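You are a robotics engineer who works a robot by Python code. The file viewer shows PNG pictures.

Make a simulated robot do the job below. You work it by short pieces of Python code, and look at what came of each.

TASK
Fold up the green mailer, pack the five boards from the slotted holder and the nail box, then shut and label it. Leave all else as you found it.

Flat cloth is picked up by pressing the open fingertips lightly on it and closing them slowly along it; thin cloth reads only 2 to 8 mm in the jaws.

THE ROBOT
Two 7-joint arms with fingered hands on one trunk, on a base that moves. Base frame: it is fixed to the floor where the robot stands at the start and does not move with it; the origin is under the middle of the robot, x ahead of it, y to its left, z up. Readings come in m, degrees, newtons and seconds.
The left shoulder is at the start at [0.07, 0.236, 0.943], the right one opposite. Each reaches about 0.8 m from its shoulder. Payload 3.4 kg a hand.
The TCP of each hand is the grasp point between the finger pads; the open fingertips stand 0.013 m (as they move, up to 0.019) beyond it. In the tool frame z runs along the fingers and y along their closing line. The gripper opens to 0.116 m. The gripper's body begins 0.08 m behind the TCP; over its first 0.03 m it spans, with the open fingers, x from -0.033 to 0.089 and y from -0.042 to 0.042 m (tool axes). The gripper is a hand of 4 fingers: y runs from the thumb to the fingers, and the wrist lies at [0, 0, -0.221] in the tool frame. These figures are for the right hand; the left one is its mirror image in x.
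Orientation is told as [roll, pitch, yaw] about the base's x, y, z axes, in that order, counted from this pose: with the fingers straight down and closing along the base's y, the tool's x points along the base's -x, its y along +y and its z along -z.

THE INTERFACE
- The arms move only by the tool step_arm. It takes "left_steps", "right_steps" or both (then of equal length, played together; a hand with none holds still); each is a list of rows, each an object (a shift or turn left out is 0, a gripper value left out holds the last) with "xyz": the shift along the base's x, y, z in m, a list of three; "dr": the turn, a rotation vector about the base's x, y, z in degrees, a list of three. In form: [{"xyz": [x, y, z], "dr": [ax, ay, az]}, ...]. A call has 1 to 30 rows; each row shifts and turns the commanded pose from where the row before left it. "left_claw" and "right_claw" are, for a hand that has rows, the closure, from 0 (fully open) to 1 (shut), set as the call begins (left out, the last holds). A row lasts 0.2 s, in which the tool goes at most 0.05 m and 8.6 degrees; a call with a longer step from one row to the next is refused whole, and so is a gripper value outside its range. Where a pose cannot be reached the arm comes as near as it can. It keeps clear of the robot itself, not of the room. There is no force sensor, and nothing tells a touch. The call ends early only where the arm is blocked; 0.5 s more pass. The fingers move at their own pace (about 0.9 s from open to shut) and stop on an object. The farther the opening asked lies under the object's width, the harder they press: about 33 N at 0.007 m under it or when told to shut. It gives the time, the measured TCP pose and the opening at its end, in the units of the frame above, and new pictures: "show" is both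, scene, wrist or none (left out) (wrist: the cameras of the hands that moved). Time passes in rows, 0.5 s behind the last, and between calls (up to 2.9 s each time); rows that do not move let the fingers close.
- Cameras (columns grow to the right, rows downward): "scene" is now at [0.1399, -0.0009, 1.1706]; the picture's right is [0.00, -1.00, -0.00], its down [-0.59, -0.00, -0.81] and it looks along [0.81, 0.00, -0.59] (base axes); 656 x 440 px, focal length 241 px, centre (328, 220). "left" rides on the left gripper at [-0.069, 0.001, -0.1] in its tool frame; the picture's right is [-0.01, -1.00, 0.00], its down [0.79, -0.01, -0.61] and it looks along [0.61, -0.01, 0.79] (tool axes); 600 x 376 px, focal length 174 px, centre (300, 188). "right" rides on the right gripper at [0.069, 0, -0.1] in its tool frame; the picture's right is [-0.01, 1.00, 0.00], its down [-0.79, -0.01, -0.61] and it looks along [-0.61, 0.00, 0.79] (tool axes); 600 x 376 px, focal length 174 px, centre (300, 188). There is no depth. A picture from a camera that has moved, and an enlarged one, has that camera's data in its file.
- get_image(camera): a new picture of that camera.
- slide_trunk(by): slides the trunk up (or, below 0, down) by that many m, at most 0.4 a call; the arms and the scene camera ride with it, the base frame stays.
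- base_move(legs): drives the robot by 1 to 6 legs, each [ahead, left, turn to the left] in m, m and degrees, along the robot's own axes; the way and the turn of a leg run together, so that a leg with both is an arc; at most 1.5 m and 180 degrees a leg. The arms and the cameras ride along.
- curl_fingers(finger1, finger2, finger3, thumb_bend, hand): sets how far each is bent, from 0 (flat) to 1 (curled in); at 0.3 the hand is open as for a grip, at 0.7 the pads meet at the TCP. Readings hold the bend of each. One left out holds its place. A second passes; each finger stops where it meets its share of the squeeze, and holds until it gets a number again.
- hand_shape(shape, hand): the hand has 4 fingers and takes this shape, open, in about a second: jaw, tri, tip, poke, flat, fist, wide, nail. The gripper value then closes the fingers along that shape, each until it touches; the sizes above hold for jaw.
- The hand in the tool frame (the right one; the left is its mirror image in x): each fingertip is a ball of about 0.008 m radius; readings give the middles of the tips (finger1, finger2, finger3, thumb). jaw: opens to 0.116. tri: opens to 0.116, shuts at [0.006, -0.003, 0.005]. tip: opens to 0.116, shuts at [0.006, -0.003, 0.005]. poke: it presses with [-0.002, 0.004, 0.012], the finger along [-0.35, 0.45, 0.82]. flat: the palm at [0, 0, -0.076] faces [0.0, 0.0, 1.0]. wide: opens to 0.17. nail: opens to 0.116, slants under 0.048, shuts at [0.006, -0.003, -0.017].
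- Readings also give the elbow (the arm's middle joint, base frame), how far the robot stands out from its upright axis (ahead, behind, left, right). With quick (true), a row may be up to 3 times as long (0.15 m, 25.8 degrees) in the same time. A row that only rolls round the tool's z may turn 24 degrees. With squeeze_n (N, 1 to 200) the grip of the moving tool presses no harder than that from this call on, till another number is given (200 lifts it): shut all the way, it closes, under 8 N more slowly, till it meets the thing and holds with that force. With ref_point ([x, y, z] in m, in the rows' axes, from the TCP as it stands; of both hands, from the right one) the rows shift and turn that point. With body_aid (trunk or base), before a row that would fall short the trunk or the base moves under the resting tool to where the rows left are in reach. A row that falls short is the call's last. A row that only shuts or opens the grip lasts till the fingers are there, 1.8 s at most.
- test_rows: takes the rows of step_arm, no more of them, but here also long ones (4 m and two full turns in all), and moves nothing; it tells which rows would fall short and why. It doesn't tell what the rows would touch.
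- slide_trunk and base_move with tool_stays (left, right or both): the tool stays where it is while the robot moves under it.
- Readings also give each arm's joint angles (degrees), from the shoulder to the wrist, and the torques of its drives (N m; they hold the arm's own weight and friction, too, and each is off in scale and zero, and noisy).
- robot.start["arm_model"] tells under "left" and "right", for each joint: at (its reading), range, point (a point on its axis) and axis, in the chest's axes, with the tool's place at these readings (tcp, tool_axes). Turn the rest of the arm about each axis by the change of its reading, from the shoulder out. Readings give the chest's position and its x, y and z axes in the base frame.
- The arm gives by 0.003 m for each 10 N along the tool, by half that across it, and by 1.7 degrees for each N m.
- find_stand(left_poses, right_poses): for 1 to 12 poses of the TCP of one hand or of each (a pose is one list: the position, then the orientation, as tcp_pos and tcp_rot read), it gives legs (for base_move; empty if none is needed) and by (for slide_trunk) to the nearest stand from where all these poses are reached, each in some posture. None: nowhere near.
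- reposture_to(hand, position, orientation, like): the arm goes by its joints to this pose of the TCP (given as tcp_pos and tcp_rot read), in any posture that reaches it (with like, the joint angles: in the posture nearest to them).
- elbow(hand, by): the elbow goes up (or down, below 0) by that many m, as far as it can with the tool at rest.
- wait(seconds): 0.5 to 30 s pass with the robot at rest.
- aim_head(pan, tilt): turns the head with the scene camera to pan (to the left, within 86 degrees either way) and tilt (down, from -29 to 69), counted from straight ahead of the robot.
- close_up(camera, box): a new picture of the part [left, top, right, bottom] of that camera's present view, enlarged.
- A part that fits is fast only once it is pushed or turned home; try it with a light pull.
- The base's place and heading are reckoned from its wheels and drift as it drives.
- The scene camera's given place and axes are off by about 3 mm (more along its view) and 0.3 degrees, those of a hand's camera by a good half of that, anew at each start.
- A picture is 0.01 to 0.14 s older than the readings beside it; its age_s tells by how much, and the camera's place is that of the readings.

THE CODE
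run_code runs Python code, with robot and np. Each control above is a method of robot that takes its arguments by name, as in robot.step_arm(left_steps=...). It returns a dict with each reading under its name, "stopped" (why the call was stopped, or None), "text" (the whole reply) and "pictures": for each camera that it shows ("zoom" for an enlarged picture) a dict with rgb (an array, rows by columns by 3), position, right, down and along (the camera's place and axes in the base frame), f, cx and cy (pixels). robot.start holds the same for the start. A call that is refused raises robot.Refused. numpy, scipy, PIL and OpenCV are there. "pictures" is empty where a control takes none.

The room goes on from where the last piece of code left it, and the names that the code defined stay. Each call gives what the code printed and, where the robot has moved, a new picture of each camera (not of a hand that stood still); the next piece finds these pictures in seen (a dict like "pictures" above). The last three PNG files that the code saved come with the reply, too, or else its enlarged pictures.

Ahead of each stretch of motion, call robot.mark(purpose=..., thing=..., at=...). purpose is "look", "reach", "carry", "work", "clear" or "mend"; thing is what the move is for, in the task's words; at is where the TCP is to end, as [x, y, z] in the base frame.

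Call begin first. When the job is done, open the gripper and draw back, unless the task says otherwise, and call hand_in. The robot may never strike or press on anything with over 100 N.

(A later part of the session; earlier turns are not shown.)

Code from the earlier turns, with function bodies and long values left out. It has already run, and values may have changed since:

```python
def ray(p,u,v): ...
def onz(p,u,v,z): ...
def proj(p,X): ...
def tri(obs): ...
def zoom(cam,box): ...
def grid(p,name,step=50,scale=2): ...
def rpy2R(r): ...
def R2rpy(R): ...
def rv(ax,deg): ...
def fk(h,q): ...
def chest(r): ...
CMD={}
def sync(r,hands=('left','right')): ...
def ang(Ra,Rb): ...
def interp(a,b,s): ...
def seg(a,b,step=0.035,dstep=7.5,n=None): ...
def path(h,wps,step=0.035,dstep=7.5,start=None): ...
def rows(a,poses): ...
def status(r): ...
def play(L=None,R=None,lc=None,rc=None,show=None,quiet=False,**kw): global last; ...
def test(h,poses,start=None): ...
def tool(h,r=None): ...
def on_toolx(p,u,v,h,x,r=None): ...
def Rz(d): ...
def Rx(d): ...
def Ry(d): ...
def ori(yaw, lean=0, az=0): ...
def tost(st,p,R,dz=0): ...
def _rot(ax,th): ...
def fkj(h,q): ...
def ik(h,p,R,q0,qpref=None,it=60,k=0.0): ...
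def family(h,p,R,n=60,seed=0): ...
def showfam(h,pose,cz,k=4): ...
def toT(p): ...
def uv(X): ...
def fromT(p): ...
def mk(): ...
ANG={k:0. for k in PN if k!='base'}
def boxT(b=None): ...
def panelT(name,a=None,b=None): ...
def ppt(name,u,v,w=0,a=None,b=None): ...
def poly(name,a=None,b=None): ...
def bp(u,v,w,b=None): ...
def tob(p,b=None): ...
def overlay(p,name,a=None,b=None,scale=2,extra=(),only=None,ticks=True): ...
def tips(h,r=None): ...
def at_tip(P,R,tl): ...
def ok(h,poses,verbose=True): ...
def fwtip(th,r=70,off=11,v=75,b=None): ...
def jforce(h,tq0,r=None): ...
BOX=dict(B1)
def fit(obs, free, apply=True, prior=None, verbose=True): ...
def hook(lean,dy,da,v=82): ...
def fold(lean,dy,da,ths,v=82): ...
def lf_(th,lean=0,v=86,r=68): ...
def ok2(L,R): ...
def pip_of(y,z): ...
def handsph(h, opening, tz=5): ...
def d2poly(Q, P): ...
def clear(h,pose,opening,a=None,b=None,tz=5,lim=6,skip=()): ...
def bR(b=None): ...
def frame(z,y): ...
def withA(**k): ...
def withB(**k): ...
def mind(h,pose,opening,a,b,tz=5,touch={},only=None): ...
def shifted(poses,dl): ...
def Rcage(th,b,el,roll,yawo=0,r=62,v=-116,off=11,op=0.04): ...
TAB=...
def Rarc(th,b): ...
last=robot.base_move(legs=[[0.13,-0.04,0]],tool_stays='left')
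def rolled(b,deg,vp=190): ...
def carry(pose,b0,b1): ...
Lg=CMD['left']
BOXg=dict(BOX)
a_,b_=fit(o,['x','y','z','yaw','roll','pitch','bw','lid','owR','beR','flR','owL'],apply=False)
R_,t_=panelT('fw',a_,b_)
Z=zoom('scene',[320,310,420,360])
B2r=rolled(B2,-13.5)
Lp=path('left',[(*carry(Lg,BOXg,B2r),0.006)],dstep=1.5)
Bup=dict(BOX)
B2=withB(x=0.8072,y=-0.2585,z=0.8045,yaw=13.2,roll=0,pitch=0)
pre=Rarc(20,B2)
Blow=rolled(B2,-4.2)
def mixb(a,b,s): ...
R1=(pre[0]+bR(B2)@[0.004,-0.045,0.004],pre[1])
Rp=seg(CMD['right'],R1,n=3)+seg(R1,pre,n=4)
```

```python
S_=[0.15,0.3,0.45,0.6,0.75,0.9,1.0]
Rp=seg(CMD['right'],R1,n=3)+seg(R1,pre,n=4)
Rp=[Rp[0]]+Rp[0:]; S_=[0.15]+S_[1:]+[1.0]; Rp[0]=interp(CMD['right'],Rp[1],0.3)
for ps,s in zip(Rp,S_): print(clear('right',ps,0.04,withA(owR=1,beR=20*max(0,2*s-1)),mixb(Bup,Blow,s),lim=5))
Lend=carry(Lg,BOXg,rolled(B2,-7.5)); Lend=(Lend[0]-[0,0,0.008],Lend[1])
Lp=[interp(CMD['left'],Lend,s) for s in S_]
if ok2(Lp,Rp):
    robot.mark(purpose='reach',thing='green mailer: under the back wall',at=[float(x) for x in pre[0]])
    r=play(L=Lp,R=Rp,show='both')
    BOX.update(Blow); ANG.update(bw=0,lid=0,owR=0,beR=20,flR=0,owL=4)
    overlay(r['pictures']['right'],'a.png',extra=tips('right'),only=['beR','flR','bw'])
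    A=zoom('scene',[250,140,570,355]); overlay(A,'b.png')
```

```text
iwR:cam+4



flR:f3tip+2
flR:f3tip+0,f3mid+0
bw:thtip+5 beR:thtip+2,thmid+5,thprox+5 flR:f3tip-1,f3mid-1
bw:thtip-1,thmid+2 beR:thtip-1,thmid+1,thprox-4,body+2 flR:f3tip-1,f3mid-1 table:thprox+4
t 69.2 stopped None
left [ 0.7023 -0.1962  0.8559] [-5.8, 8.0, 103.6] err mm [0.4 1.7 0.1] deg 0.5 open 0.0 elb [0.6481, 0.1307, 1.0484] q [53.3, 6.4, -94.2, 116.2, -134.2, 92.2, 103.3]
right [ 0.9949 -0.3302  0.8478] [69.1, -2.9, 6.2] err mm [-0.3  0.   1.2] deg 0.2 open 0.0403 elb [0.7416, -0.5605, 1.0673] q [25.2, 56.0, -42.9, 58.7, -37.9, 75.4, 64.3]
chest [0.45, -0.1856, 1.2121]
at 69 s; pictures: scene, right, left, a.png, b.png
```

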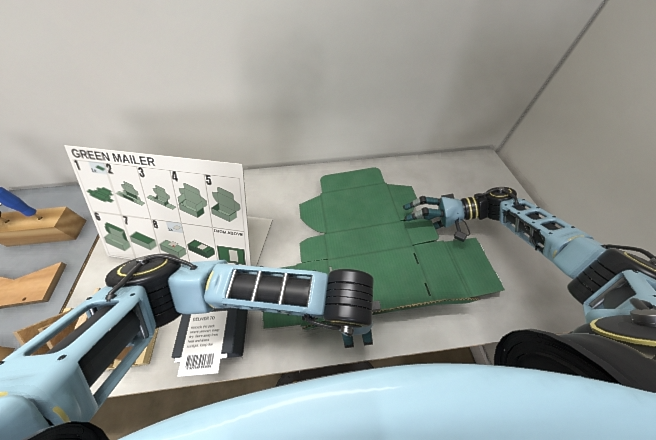

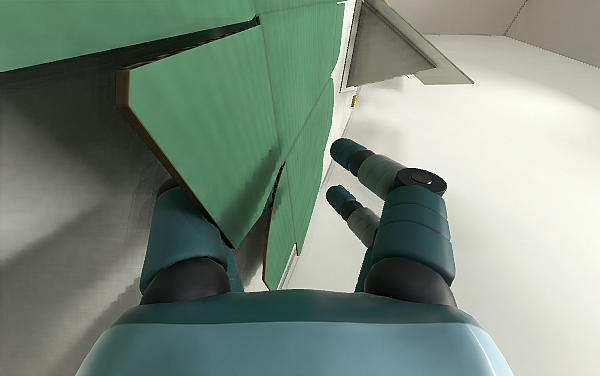

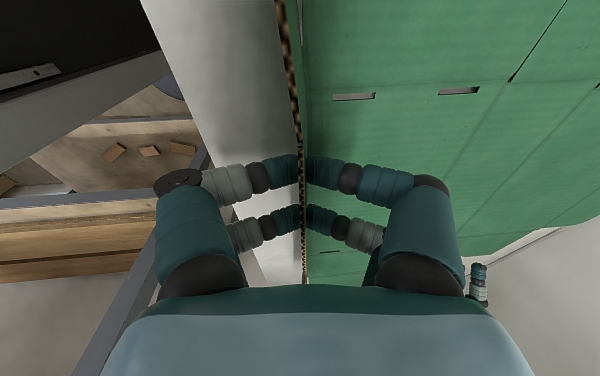

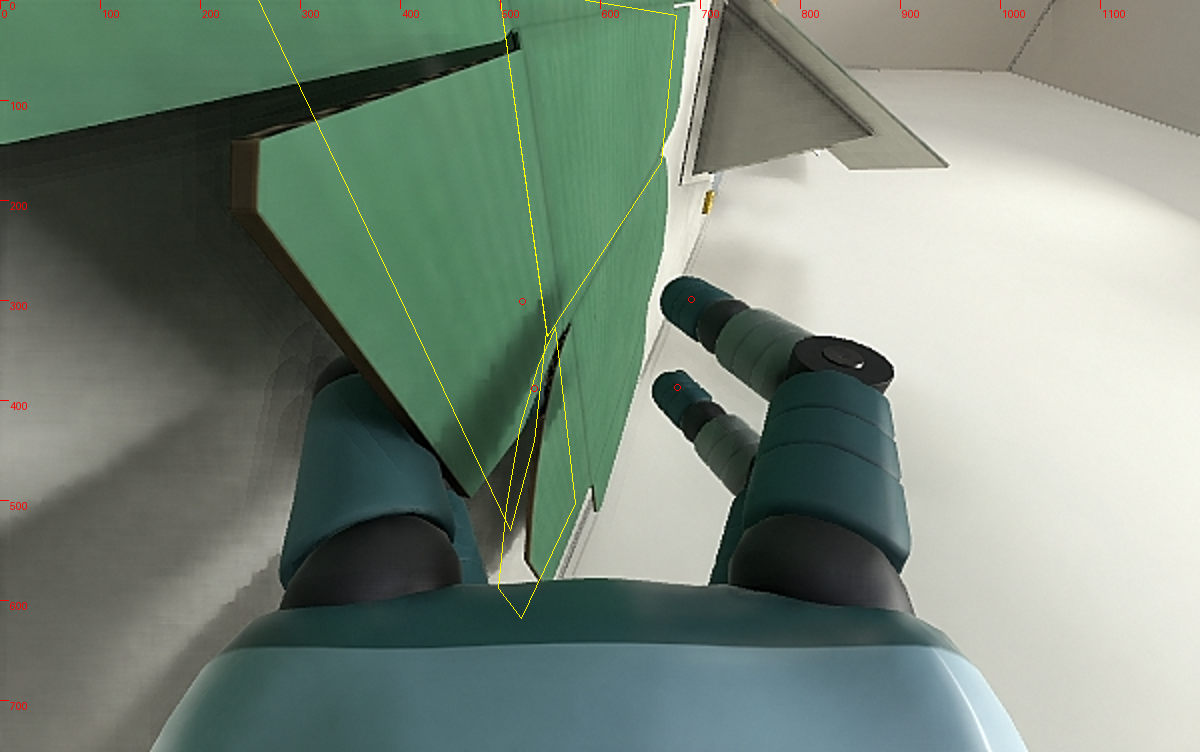

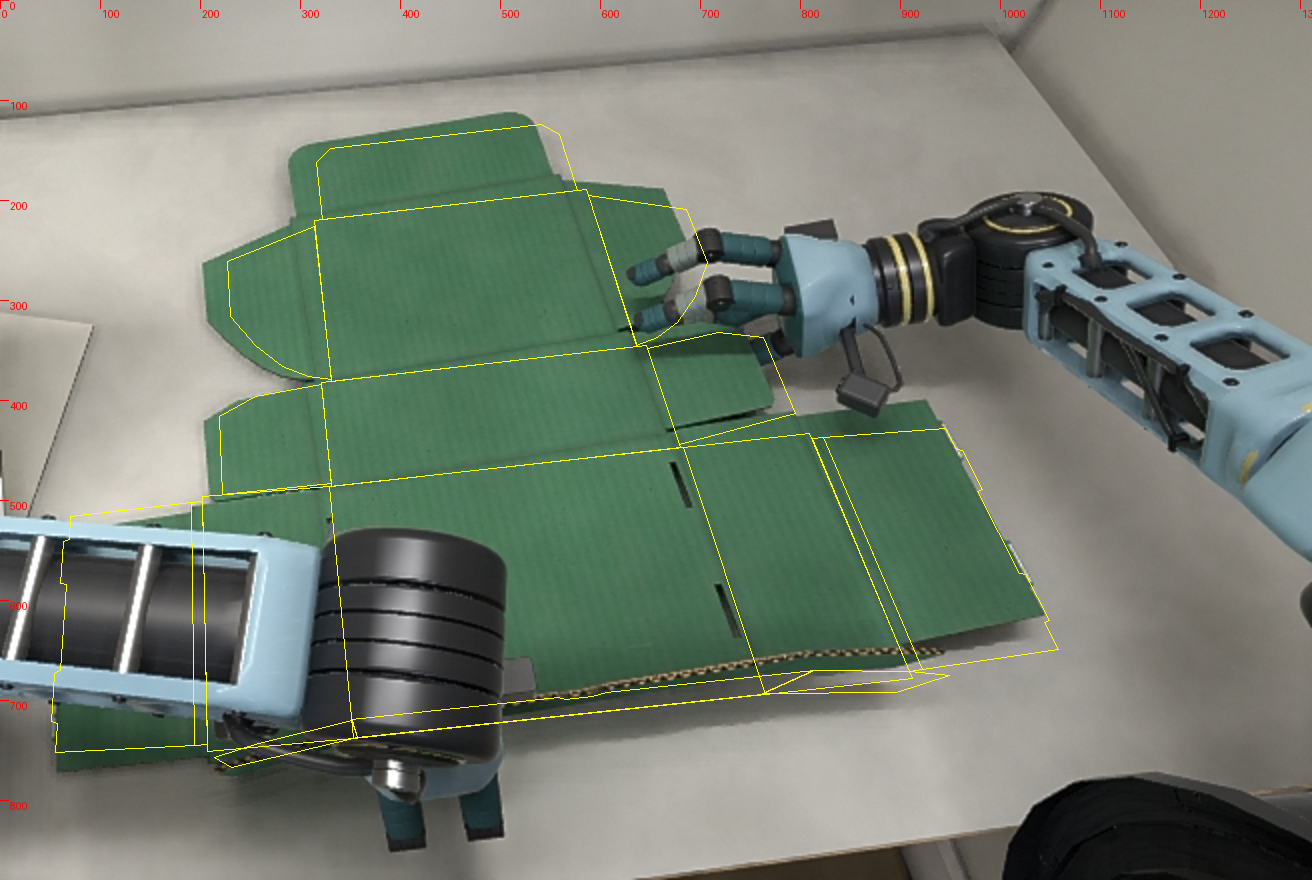

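```python
Br=r['pictures']['right']; Bl=r['pictures']['left']
o=[(A,'iwR',-73,-290.5,1044,616),(A,'iwR',73,-290.5,926,400),(A,'base',80,-117,667,431),(A,'lid',162,-110,618,331),(A,'lid',315,-110,561,175),(A,'flR',282,-181,663,188),(A,'flL',282,181,203,263),(A,'beL',143,191,204,421),(A,'iwL',-73,290.5,57,771),(A,'lid',315,110,290,218),
(Br,'beR',143,-191,468,497),(Br,'beR',86,-191,259,210),(Br,'base',80,-117,520,46),(Br,'lid',162,-110,571,323),(Br,'lid',315,-110,597,511)]
fit(o,['x','y','z','yaw','roll','pitch','bw','lid','owR','beR','flR','owL'])
R_,t_=panelT('bw'); print(np.round((tips('right')-t_)@R_*1000,1))
print(clear('right',tool('right'),0.04))
for k,u,v in (('base',-80,-119),('base',-80,119),('base',80,119),('base',80,-119)): print(k,u,v,round((ppt(k,u,v,-3)[2]-0.8015)*1000,1))
print(toT(poly('iwL')))
```

```text
{'x': 0.8107, 'y': -0.2524, 'z': 0.8165, 'yaw': 15.8, 'roll': -4.6, 'pitch': -0.8, 'bw': 1.0, 'lid': 0.6, 'owR': 2.0, 'beR': 4.4, 'flR': 4.1, 'owL': 2.7} res mm [ 0.4  0.4  3.4  2.9  0.9  0.4  1.6  1.3  0.1  1.6  0.6  2.2  2.3  3.
 11.7]
[[ 141.1 -111.1   43.1]
 [ 176.7 -118.7   43.4]
 [ 174.8 -134.2  -10.1]
 [ 139.  -126.9  -10.6]]
bw:thtip+5 beR:thtip+1,thmid+2,thprox-8 flR:f3tip+1,f3mid+3 table:thprox+5
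base -80 -119 20.5
base -80 119 1.3
base 80 119 3.6
base 80 -119 22.8
[[ 0.6371 -0.2487  0.8027]
 [ 0.6396 -0.1692  0.8   ]
 [ 0.6556 -0.1691  0.8002]
 [ 0.6565 -0.1656  0.8001]
 [ 0.6845 -0.1654  0.8005]
 [ 0.6855 -0.1689  0.8006]
 [ 0.7395 -0.1685  0.8014]
 [ 0.7405 -0.1649  0.8013]
 [ 0.7685 -0.1647  0.8017]
 [ 0.7695 -0.1682  0.8018]
 [ 0.7855 -0.1681  0.8021]
 [ 0.7891 -0.2475  0.8048]]
at 69 s; pictures: none, as the robot has not moved
```

```python
Bf=withB(z=0.8045,roll=0,pitch=0); p=bp(0,119,0); Bf['x'],Bf['y']=(p-Rz(Bf['yaw'])@[0,0.119,0])[:2]; Y=Bf['yaw']; print(Bf)
def Lhold(w): return at_tip(bp(-45,163,w,Bf),ori(Y,38,Y+90),[0,0.009,0.005])
up=(CMD['left'][0]+[0,0,0.062],CMD['left'][1])
over=Lhold(70); over=(over[0]+[0.01,0,0],over[1])
m=interp(up,over,0.5); m=(m[0]+[0.008,0,0.02],m[1])
La=path('left',[up]); Lb=path('left',[m,over,(*Lhold(20),0.02),(*Lhold(8),0.006),(*Lhold(0),0.004)],start=up,dstep=8)
bad=False
for i,ps in enumerate(Lb[:-3]):
    s=clear('left',ps,max(0.002,0.116-0.026*i),lim=4)
    if s: print(i,s); bad=True
if not bad and ok('left',La+Lb):
    robot.mark(purpose='reach',thing='green mailer: hold the left side panel',at=[float(x) for x in Lhold(0)[0]])
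    last=robot.hand_shape(shape='jaw',hand='left')
    r=play(L=La,quiet=True,lc=0.3,squeeze_n=200)
    r=play(L=Lb[:-4],lc=0.98,quiet=True); tq0=r['left_joint torques']
    r=play(L=Lb[-4:],show='both'); print(jforce('left',tq0),r['left_fingertips'],tips('left'))
    A=zoom('scene',[250,140,570,355]); overlay(A,'b.png',b=Bf)
```

```text
{'x': np.float64(0.810971976808673), 'y': np.float64(-0.25276990816634487), 'z': 0.8045, 'yaw': np.float64(15.848277910151722), 'pitch': 0, 'roll': 0}
t 76.1 stopped None
left [ 0.7244 -0.1108  0.8166] [-38.2, 0.1, 16.1] err mm [0.1 1.3 2.6] deg 0.3 open 0.0023 elb [0.564, 0.2783, 1.103] q [61.7, 43.4, -107.5, 121.5, -123.8, 33.9, -7.6]
right [ 0.9951 -0.3295  0.8465] [69.2, -3.0, 6.1] err mm [-0.1  0.7 -0.1] deg 0.3 open 0.0421 elb [0.7426, -0.5642, 1.0689] q [25.3, 55.6, -43.0, 58.2, -38.0, 75.6, 64.1]
chest [0.4485, -0.1867, 1.2124]
[  3.6388  -4.4825 -12.3231] [[-0.0198, 0.0051, 0.0028], [0.0184, 0.0046, 0.0028], [0.0188, -0.0102, 0.0046], [-0.0192, -0.0085, 0.0046]] [[ 0.7428 -0.1031  0.8112]
 [ 0.7062 -0.1141  0.8116]
 [ 0.7094 -0.1264  0.8193]
 [ 0.7455 -0.1146  0.8182]]
at 76 s; pictures: scene, left, b.png
```

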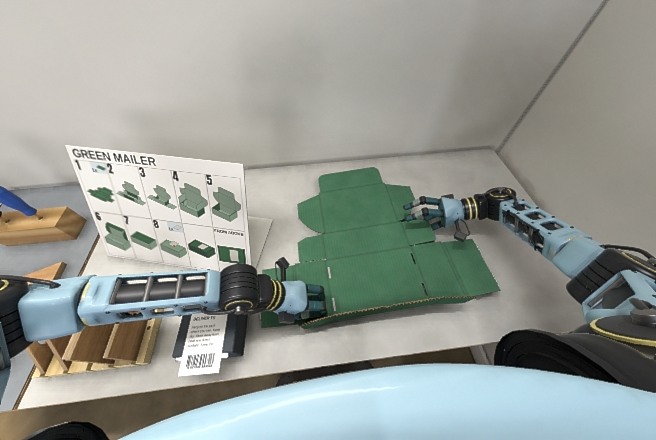

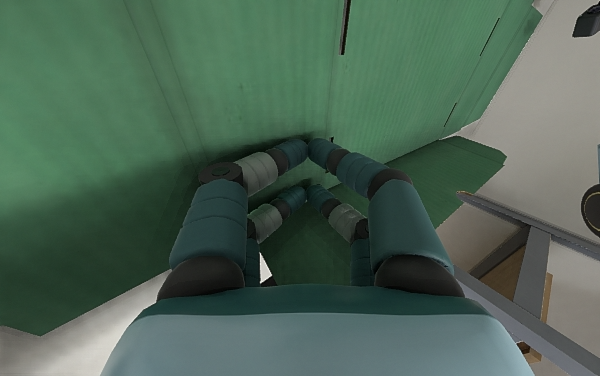

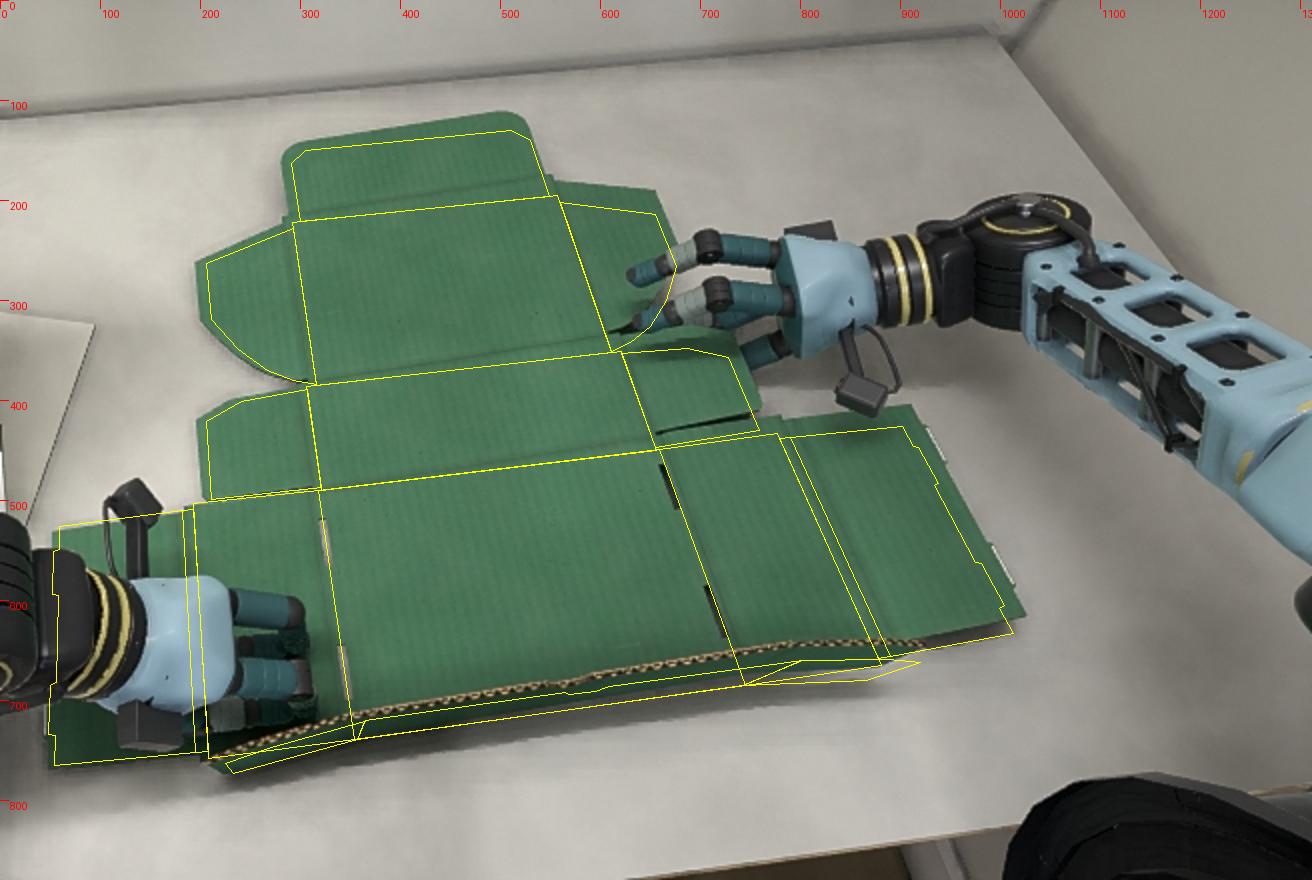

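```python
o=[(A,'iwR',-73,-290.5,1025,615),(A,'iwR',73,-290.5,910,404),(A,'base',80,-117,656,433),(A,'lid',162,-110,609,333),(A,'lid',315,-110,552,175),(A,'flL',282,181,195,263),(A,'beL',143,191,196,421),(A,'iwL',-73,290.5,49,768),(A,'lid',315,110,283,217),(A,'iwL',73,290.5,51,532)]
ANG.update(bw=1,lid=0,owR=0,owL=4); BOX.update(pitch=0,z=0.8128,roll=-4)
fit(o,['x','y','yaw','bw'])
Bf=withB(z=0.8045,roll=0,pitch=0); p=bp(0,119,0); Bf['x'],Bf['y']=(p-Rz(Bf['yaw'])@[0,0.119,0])[:2]; Y=Bf['yaw']; print(Bf)
print(tob(tips('right'),Bf))
def Rarc(th,b):
    el,roll,r=[np.interp(th,TAB[:,0],TAB[:,i]) for i in (1,2,3)]
    return Rcage(th,b,el,roll,np.interp(th,[20,60],[-10,0]),np.interp(th,[20,50],[r-6,r]),v=np.interp(th,[25,45,80],[-132,-127,-117]))
Rp=path('right',[Rarc(t,Bf) for t in (24,30,37,44,51,58)])
Lp=[(CMD['left'][0]-[0,0,0.002],CMD['left'][1])]
if ok2(Lp,Rp):
    robot.mark(purpose='work',thing='green mailer: fold the back wall up',at=[float(x) for x in Rp[-1][0]])
    r=play(L=Lp,R=Rp,show='both')
    ANG.update(bw=45,beR=10)
    A=zoom('scene',[250,120,570,335]); overlay(A,'b.png'); overlay(r['pictures']['right'],'a.png',extra=tips('right'),only=['beR','flR','bw','owR'])
```

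```text
{'x': 0.8126, 'y': -0.2474, 'yaw': 16.3, 'bw': 2.8} res mm [1.2 2.  2.2 1.7 0.  2.  2.  0.7 1.  2. ]
{'x': np.float64(0.8126546304964107), 'y': np.float64(-0.24763087407530293), 'z': 0.8045, 'yaw': np.float64(16.278916503213598), 'pitch': 0, 'roll': 0}
[[ 136.  -111.7   65.6]
 [ 171.5 -119.5   67.8]
 [ 171.8 -138.5   13.6]
 [ 134.8 -133.8   12.6]]
t 78.7 stopped None
left [ 0.7246 -0.1105  0.8193] [-38.6, -0.1, 16.0] err mm [0.3 1.6 7.3] deg 0.6 open 0.0028 elb [0.5629, 0.279, 1.1051] q [62.1, 43.8, -107.4, 121.9, -123.0, 33.6, -8.1]
right [ 0.9637 -0.3318  0.8871] [68.9, -42.9, 29.4] err mm [ 3.9 -2.7 -1.5] deg 1.1 open 0.0334 elb [0.7391, -0.567, 1.0702] q [23.3, 56.3, -36.6, 61.3, -39.6, 87.4, 23.5]
chest [0.4498, -0.1876, 1.212]
at 79 s; pictures: scene, right, left, b.png, a.png
```

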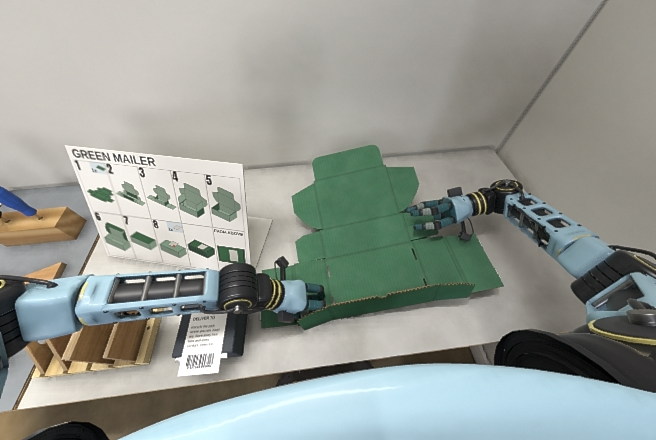

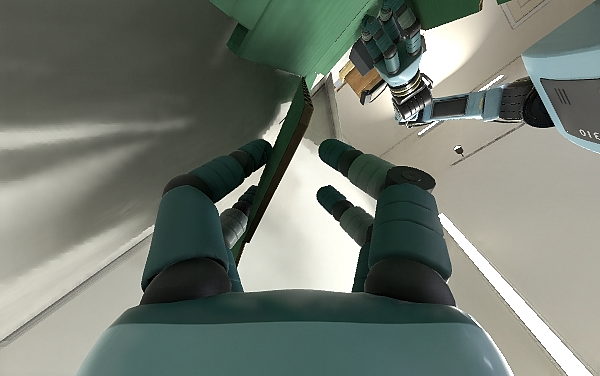

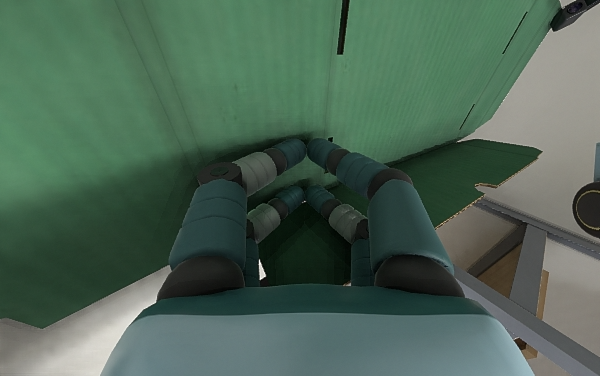

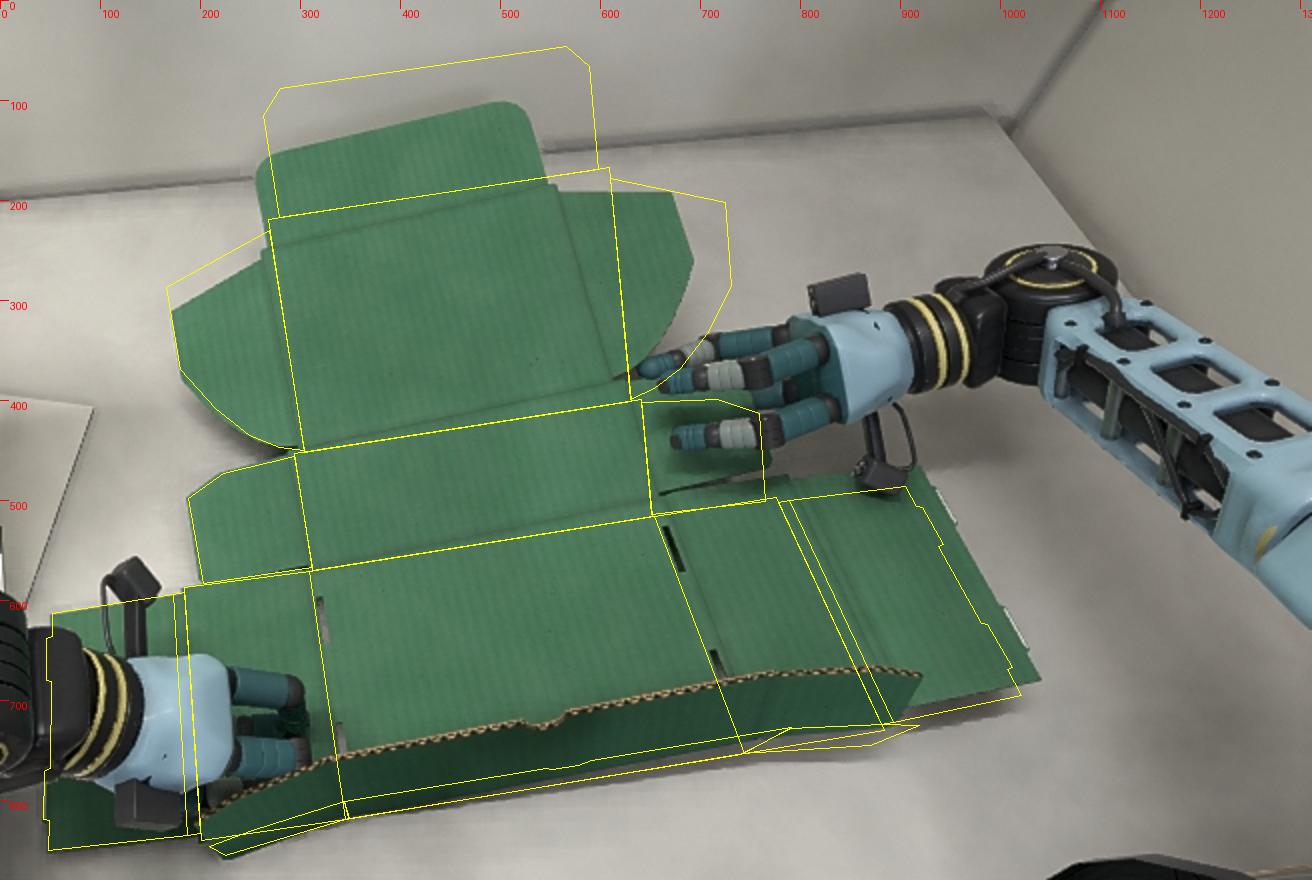

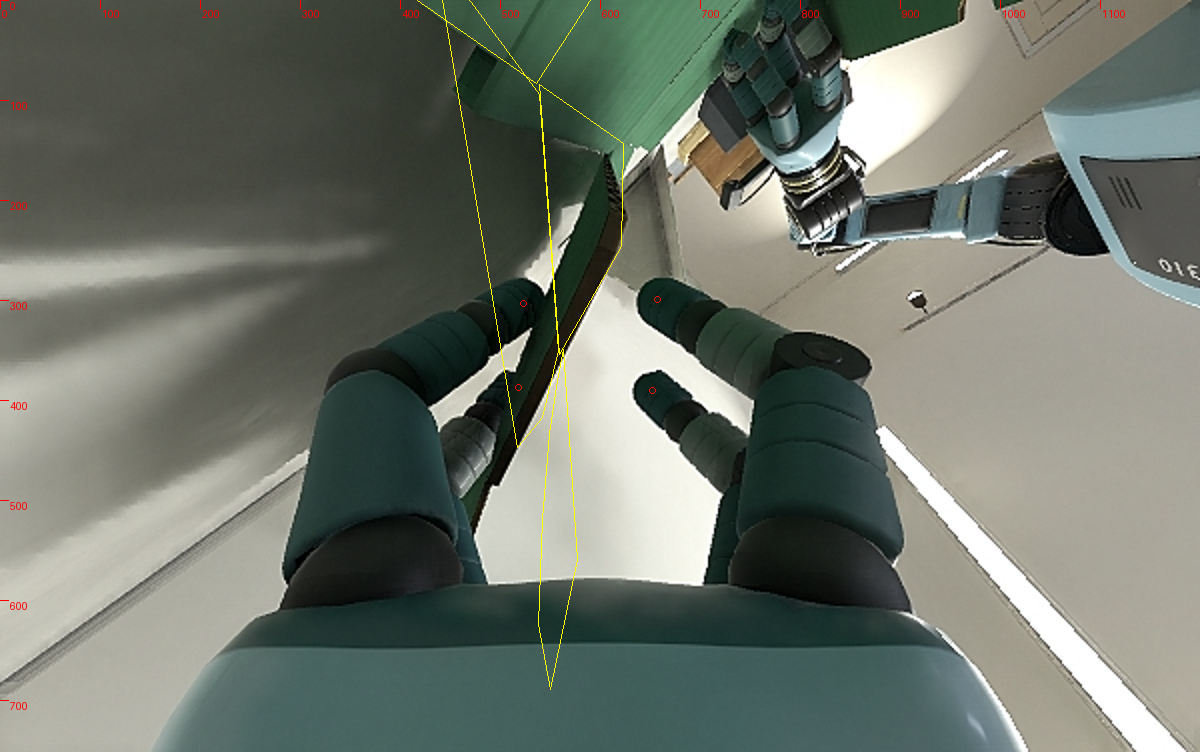

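```python
o=[(A,'iwR',-73,-290.5,1041,680),(A,'iwR',73,-290.5,919,466),(A,'owR',80,-203.5,788,475),(A,'base',80,-117,659,494),(A,'lid',162,-110,613,379),(A,'lid',315,-110,556,184),(A,'flL',282,181,170,312),(A,'flR',282,-181,671,192),(A,'beL',143,191,186,499),(A,'iwL',-73,290.5,49,850),(A,'lid',315,110,260,250),(A,'iwL',73,290.5,51,614),(A,'base',80,117,311,567),(A,'lid',162,110,298,447),
(A,'fw',-161.5,-12,565,711),(A,'feR',-143,-191,922,674),(A,'feL',-143,191,197,820),(A,'feR',-83,-191,893,722),(A,'base',-58,-111,716,668),(A,'base',57,-111,666,527),
(r['pictures']['right'],'base',80,-117,607,153)]
fit(o[:-3]+o[-2:],['x','y','z','yaw','roll','pitch','bw','lid','owR','owL','fw','feL','feR','flR'])
for k,u,v in (('base',-80,-119),('base',-80,119),('base',80,119),('base',80,-119)): print(k,u,v,round((ppt(k,u,v,-3)[2]-0.8015)*1000,1))
R_,t_=panelT('bw'); print(np.round((tips('right')-t_)@R_*1000,1))
print(clear('right',tool('right'),0.034)); print(last['right_joint torques'],last['right_fingertips'],last['left_joint torques'])
overlay(A,'b.png')
```

```text
{'x': 0.8123, 'y': -0.2453, 'z': 0.8299, 'yaw': 16.5, 'roll': -9.8, 'pitch': 0.3, 'bw': 24.4, 'lid': -7.5, 'owR': -6.9, 'owL': 8.6, 'fw': 98.5, 'feL': -8.4, 'feR': -5.7, 'flR': 9.6} res mm [0.8 0.7 1.6 1.3 1.8 1.2 2.4 0.1 1.5 1.  0.4 0.3 0.6 0.4 1.7 0.9 0.3 0.8
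 3.4 5.1]
base -80 -119 46.0
base -80 119 5.7
base 80 119 4.8
base 80 -119 45.1
[[ 106.8 -129.    27.2]
 [ 142.  -126.8   41.6]
 [ 160.4 -129.    -7.8]
 [ 123.3 -131.3  -13.3]]
bw:f3tip+5 beR:f3tip-7,f3mid-4,thtip+6 iwR:cam-10 flR:f3tip+3,f3mid+5
[8.28, 4.73, 3.91, 4.95, 1.47, 2.1, -0.22] [[0.019, 0.0196, 0.004], [-0.0191, 0.021, 0.0044], [-0.0191, -0.0317, 0.007], [0.0176, -0.0241, 0.0056]] [3.21, 2.82, -2.0, -4.9, -0.46, 1.67, -0.13]
at 79 s; pictures: b.png
```

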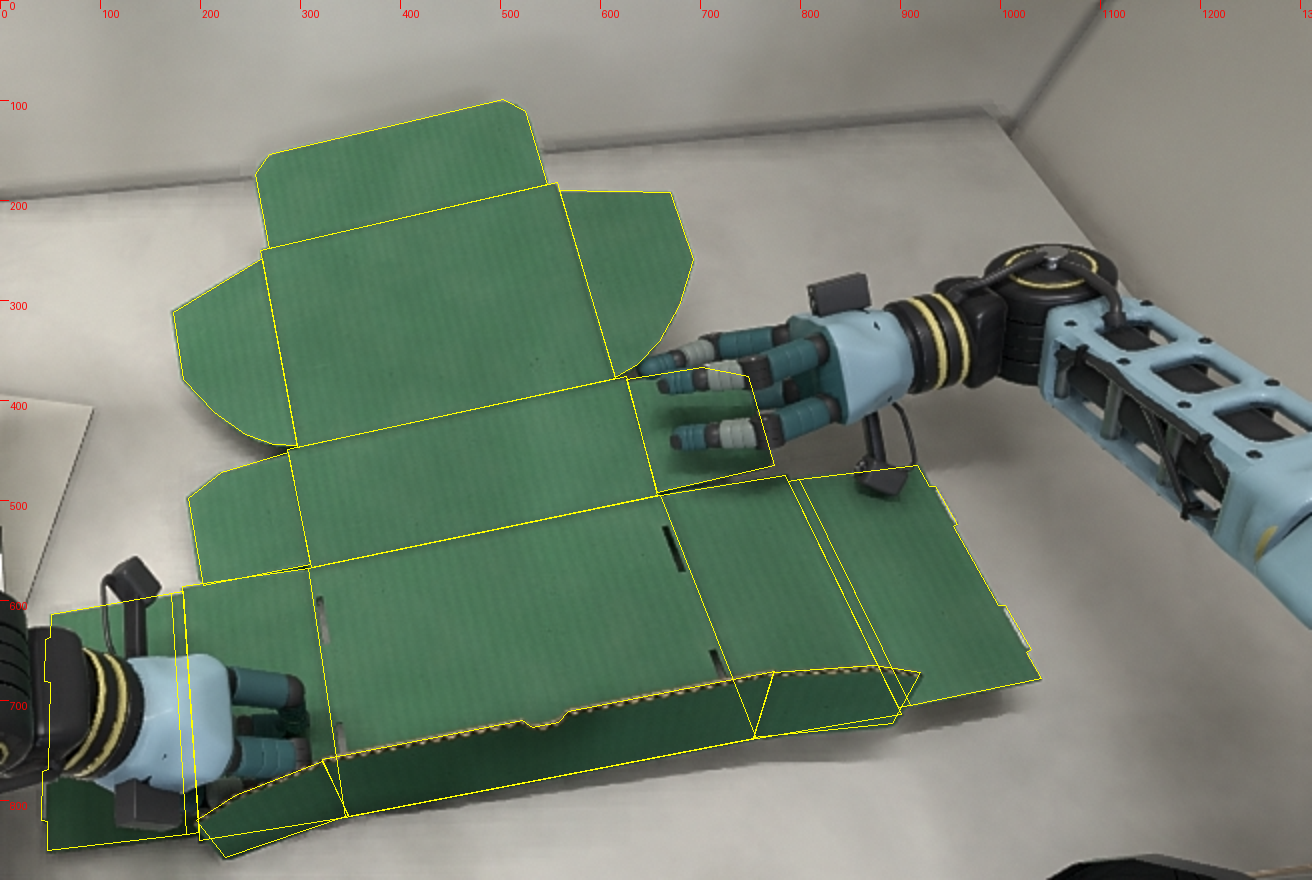

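```python
Rp=path('right',[Rarc(t,Bf) for t in (50,41,32,24)])
def Lhold(w,u=-45,v=163): return at_tip(bp(u,v,w,Bf),ori(Y,38,Y+90),[0,0.009,0.005])
Lp=[CMD['left']]*len(Rp)+[Lhold(18,-44,160),Lhold(28,-42,130),Lhold(32,-41,95),Lhold(30,-40,62),Lhold(22,-40,48),Lhold(14,-40,45),Lhold(7,-40,45),Lhold(2,-40,45),Lhold(-1.5,-40,45)]
for t in (95,100,105,110): print(t,clear('left',Lp[-2],0.002,withA(bw=t,lid=0,fw=85,owL=0,owR=0,flR=0),Bf,skip=['base']))
if ok2(Lp,Rp):
    robot.mark(purpose='mend',thing='green mailer: hold the base itself',at=[float(x) for x in Lp[-1][0]])
    r=play(L=Lp,R=Rp,show='both')
    BOX.update(Bf); ANG.update(bw=22,beR=15,lid=-5,owR=0,owL=0,fw=85,flR=0)
    A=zoom('scene',[250,120,570,335]); overlay(A,'b.png'); overlay(r['pictures']['right'],'a.png',extra=tips('right'),only=['beR','flR','bw','owR'])
    print(r['right_fingertips'],r['right_joint torques'],r['left_joint torques'])
```

```text
95 table:f1tip-2
100 table:f1tip-2
105 lid:cam+1 flL:cam+2 table:f1tip-2
110 lid:cam-9 flL:wrist-4,cam-7 table:f1tip-2
t 82.5 stopped None
left [ 0.7641 -0.2172  0.8178] [-38.3, 0.1, 16.0] err mm [1.3 2.3 5.3] deg 0.4 open 0.0023 elb [0.631, 0.1947, 1.0645] q [58.3, 20.1, -102.4, 107.5, -128.3, 40.6, 3.1]
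right [ 0.9997 -0.3266  0.8482] [70.0, -7.3, 9.7] err mm [-0.8  0.4 -2.2] deg 0.2 open 0.041 elb [0.7541, -0.5507, 1.0666] q [29.0, 52.6, -43.5, 52.7, -39.8, 80.3, 58.8]
chest [0.449, -0.1859, 1.2123]
[[0.0193, 0.029, 0.005], [-0.0194, 0.0281, 0.0049], [-0.0193, -0.0281, 0.0049], [0.0198, -0.0289, 0.0048]] [10.23, 7.08, 5.52, 2.34, 1.38, 0.55, 0.03] [7.89, -1.34, 1.87, 1.15, -0.05, 0.27, -0.04]
at 83 s; pictures: scene, right, left, b.png, a.png
```

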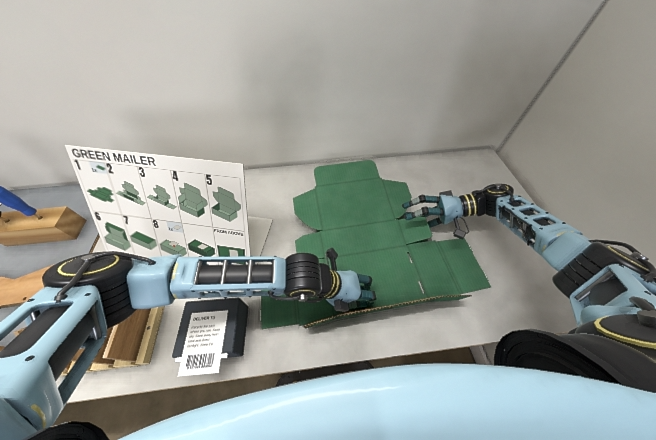

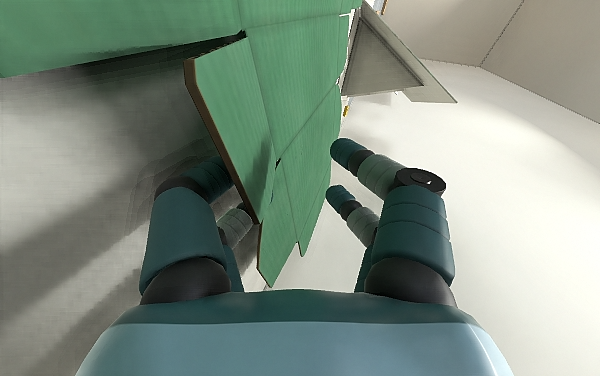

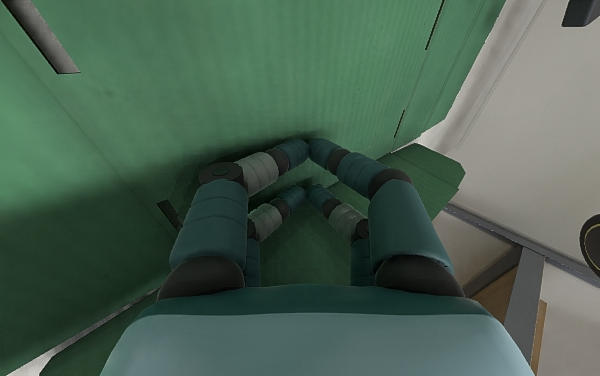

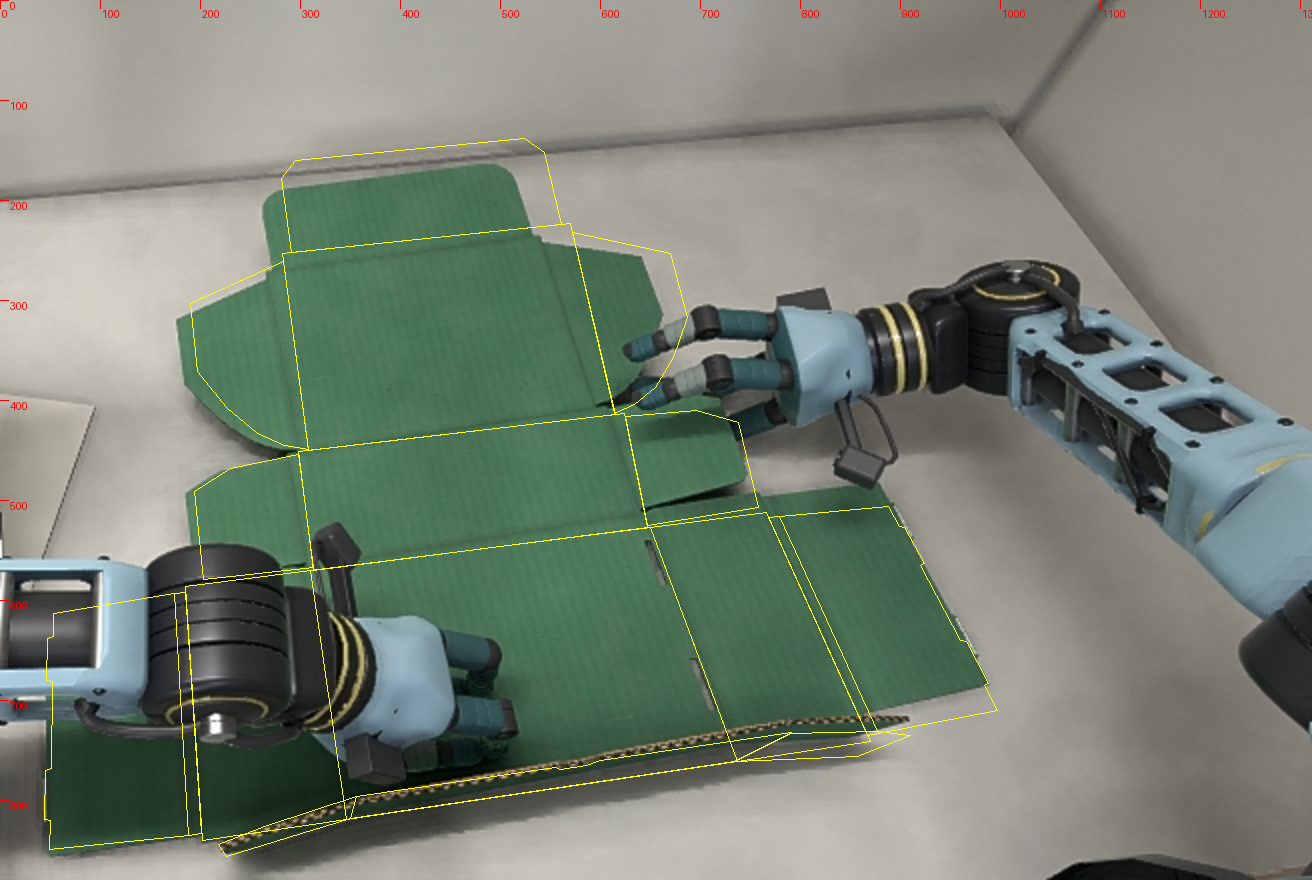

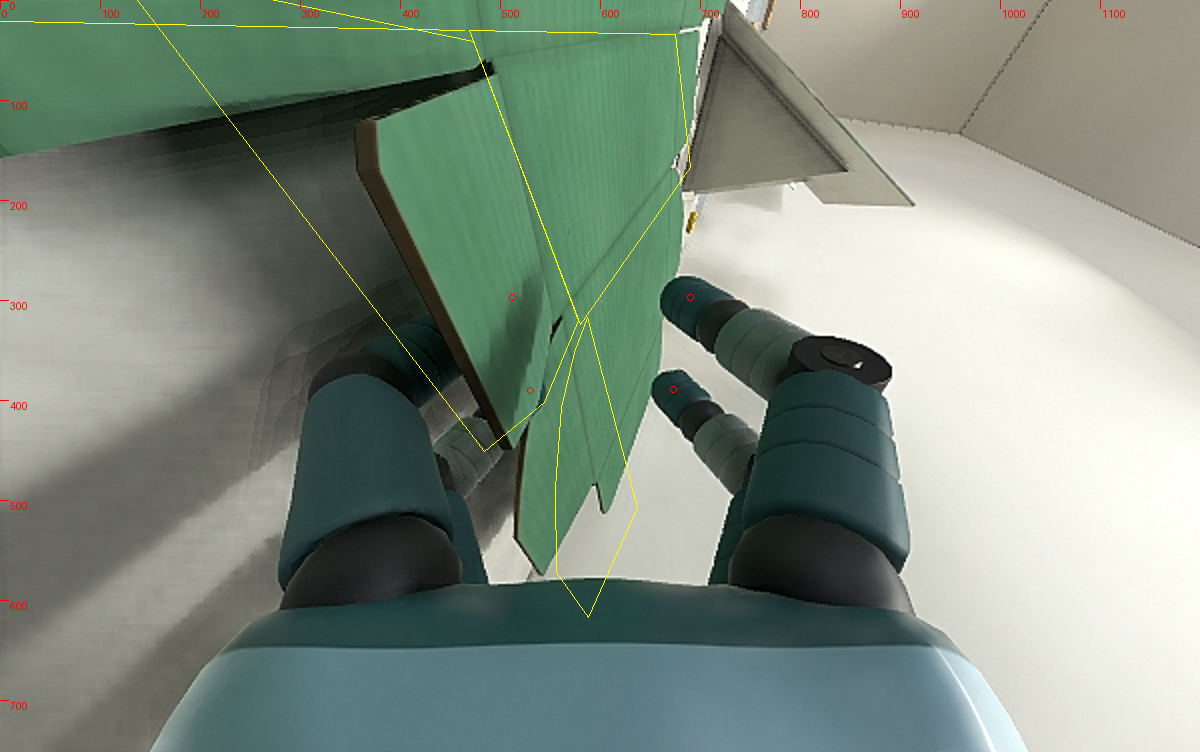

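```python
Br=r['pictures']['right']
o=[(A,'iwR',-73,-290.5,988,684),(A,'iwR',73,-290.5,879,484),(A,'base',80,-117,641,511),(A,'lid',162,-110,596,406),(A,'lid',315,-110,541,236),(A,'flL',282,181,176,319),(A,'flR',282,-181,642,256),(A,'beL',143,191,185,494),(A,'iwL',-73,290.5,51,855),(A,'lid',315,110,266,271),(A,'feR',-143,-191,908,719),(A,'feL',-143,191,219,846),
(Br,'base',80,-117,494,70),(Br,'lid',162,-110,562,316),(Br,'beR',143,-191,513,447),(Br,'beR',86,-191,379,172),(Br,'lid',315,-110,605,512)]
fit(o,['x','y','yaw','bw','lid','beR','flR','fw'])
Bf=dict(BOX); Y=Bf['yaw']
R_,t_=panelT('bw'); print(np.round((tips('right')-t_)@R_*1000,1))
print(toT(poly('iwL')).max(0))
TAB=np.array([[12,21,0,66],[20,21,0,65],[35,18,12,64],[50,16,28,64],[70,16,47,64],[90,17,67,65],[110,18,90,66],[125,20,108,66],[143,21,126,66]],float)
def Rarc(th,b):
    el,roll,r=[np.interp(th,TAB[:,0],TAB[:,i]) for i in (1,2,3)]
    return Rcage(th,b,el,roll,np.interp(th,[20,60],[-8,0]),r,v=np.interp(th,[25,40,70],[-132,-124,-116]))
for t in (26,32,40,50,60,70,80,90,100,110,125,143): print(t,clear('right',Rarc(t,Bf),0.04,withA(bw=t-3,lid=-4 if t<70 else 0,flR=5,beR=np.interp(t,[12,20,35,60,90,120,143],[24,20,15,8,4,0,-12])),Bf,lim=4))
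print(ok('right',path('right',[Rarc(t,Bf) for t in (26,32,40,50,60,70,80,90,100,110,125,143)])))
```

```text
{'x': 0.8182, 'y': -0.2442, 'yaw': 18.1, 'bw': 12.9, 'lid': -1.3, 'beR': 22.6, 'flR': 2.8, 'fw': 82.9} res mm [ 2.   4.9  4.5  3.   1.9  2.3  0.2  1.9  0.2  1.4  2.5  1.9  3.6  3.9
  3.   1.8 12. ]
[[ 140.6 -117.    54.4]
 [ 178.5 -123.1   49.9]
 [ 170.5 -143.    -2. ]
 [ 131.8 -137.7    1.1]]
[ 0.7898 -0.1564  0.8045]
26 beR:thtip+1,thmid+3,thprox+1
32 beR:thtip-1,thmid+2,thprox+0
40 bw:thtip+0 beR:thtip-2,thmid+0,thprox+0
50 bw:thtip-2 beR:thtip-3,thmid+0,thprox+2
60 bw:thtip-3,thmid+3 beR:thtip-3,thmid-1,thprox+4
70 bw:thtip-3,thmid+1 beR:thtip-3,thmid-1
80 bw:thtip-3,thmid+1 beR:thtip-3,thmid-1
90 bw:thtip-3,thmid+1 beR:thtip-3,thmid-1 flR:body+2
100 bw:thtip-3,thmid+1 beR:thtip-3,thmid+0 flR:body+2
110 bw:thtip-3,thmid+1 beR:thtip-3,thmid+0 flR:body+3
125 bw:thtip-3,thmid+2 beR:thtip-3,thmid+0 flR:f2prox+4,body+3
143 bw:thtip-3,thmid+2 beR:thtip-3,thmid+0
True
at 84 s; pictures: scene
```

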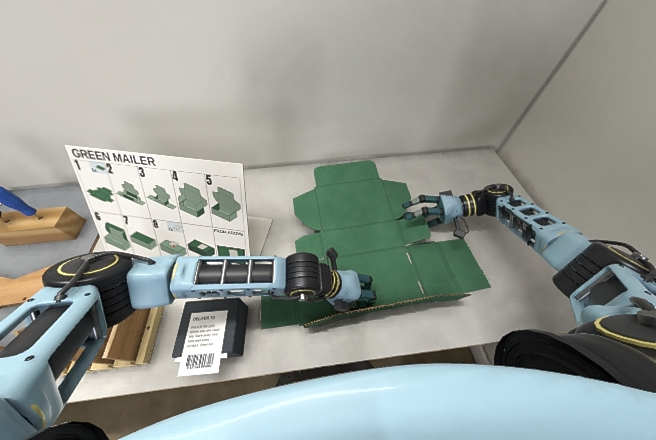

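```python
Rp=path('right',[Rarc(t,Bf) for t in (27,33,39,46,53,60,67)])
robot.mark(purpose='work',thing='green mailer: fold the back wall up',at=[float(x) for x in Rp[-1][0]])
r=play(R=Rp,show='both')
ANG.update(bw=64,beR=8,lid=-5)
A=zoom('scene',[250,100,570,335]); overlay(A,'b.png'); overlay(r['pictures']['right'],'a.png',extra=tips('right'),only=['beR','flR','bw','owR'])
print(r['right_fingertips'],r['right_joint torques'],r['left_joint torques'])
```

```text
t 86.3 stopped None
left [ 0.7664 -0.2178  0.8198] [-38.4, -0.3, 16.1] err mm [3.6 1.7 7.3] deg 0.5 open 0.0016 elb [0.6324, 0.1934, 1.069] q [58.4, 20.2, -102.1, 107.8, -128.5, 40.6, 3.4]
right [ 0.9576 -0.3171  0.8928] [67.6, -43.5, 33.5] err mm [1.2 0.2 0.4] deg 0.6 open 0.0404 elb [0.7447, -0.5684, 1.0724] q [24.6, 56.5, -38.1, 64.3, -40.7, 87.0, 24.2]
chest [0.4491, -0.186, 1.2123]
[[0.0193, 0.029, 0.005], [-0.0194, 0.0281, 0.0049], [-0.0194, -0.0296, 0.0051], [0.0195, -0.0282, 0.0046]] [7.46, 6.94, 4.06, 2.17, 0.58, 0.87, 0.02] [3.21, 1.09, -2.78, -0.66, 0.59, 1.38, 0.0]
at 86 s; pictures: scene, right, b.png, a.png
```

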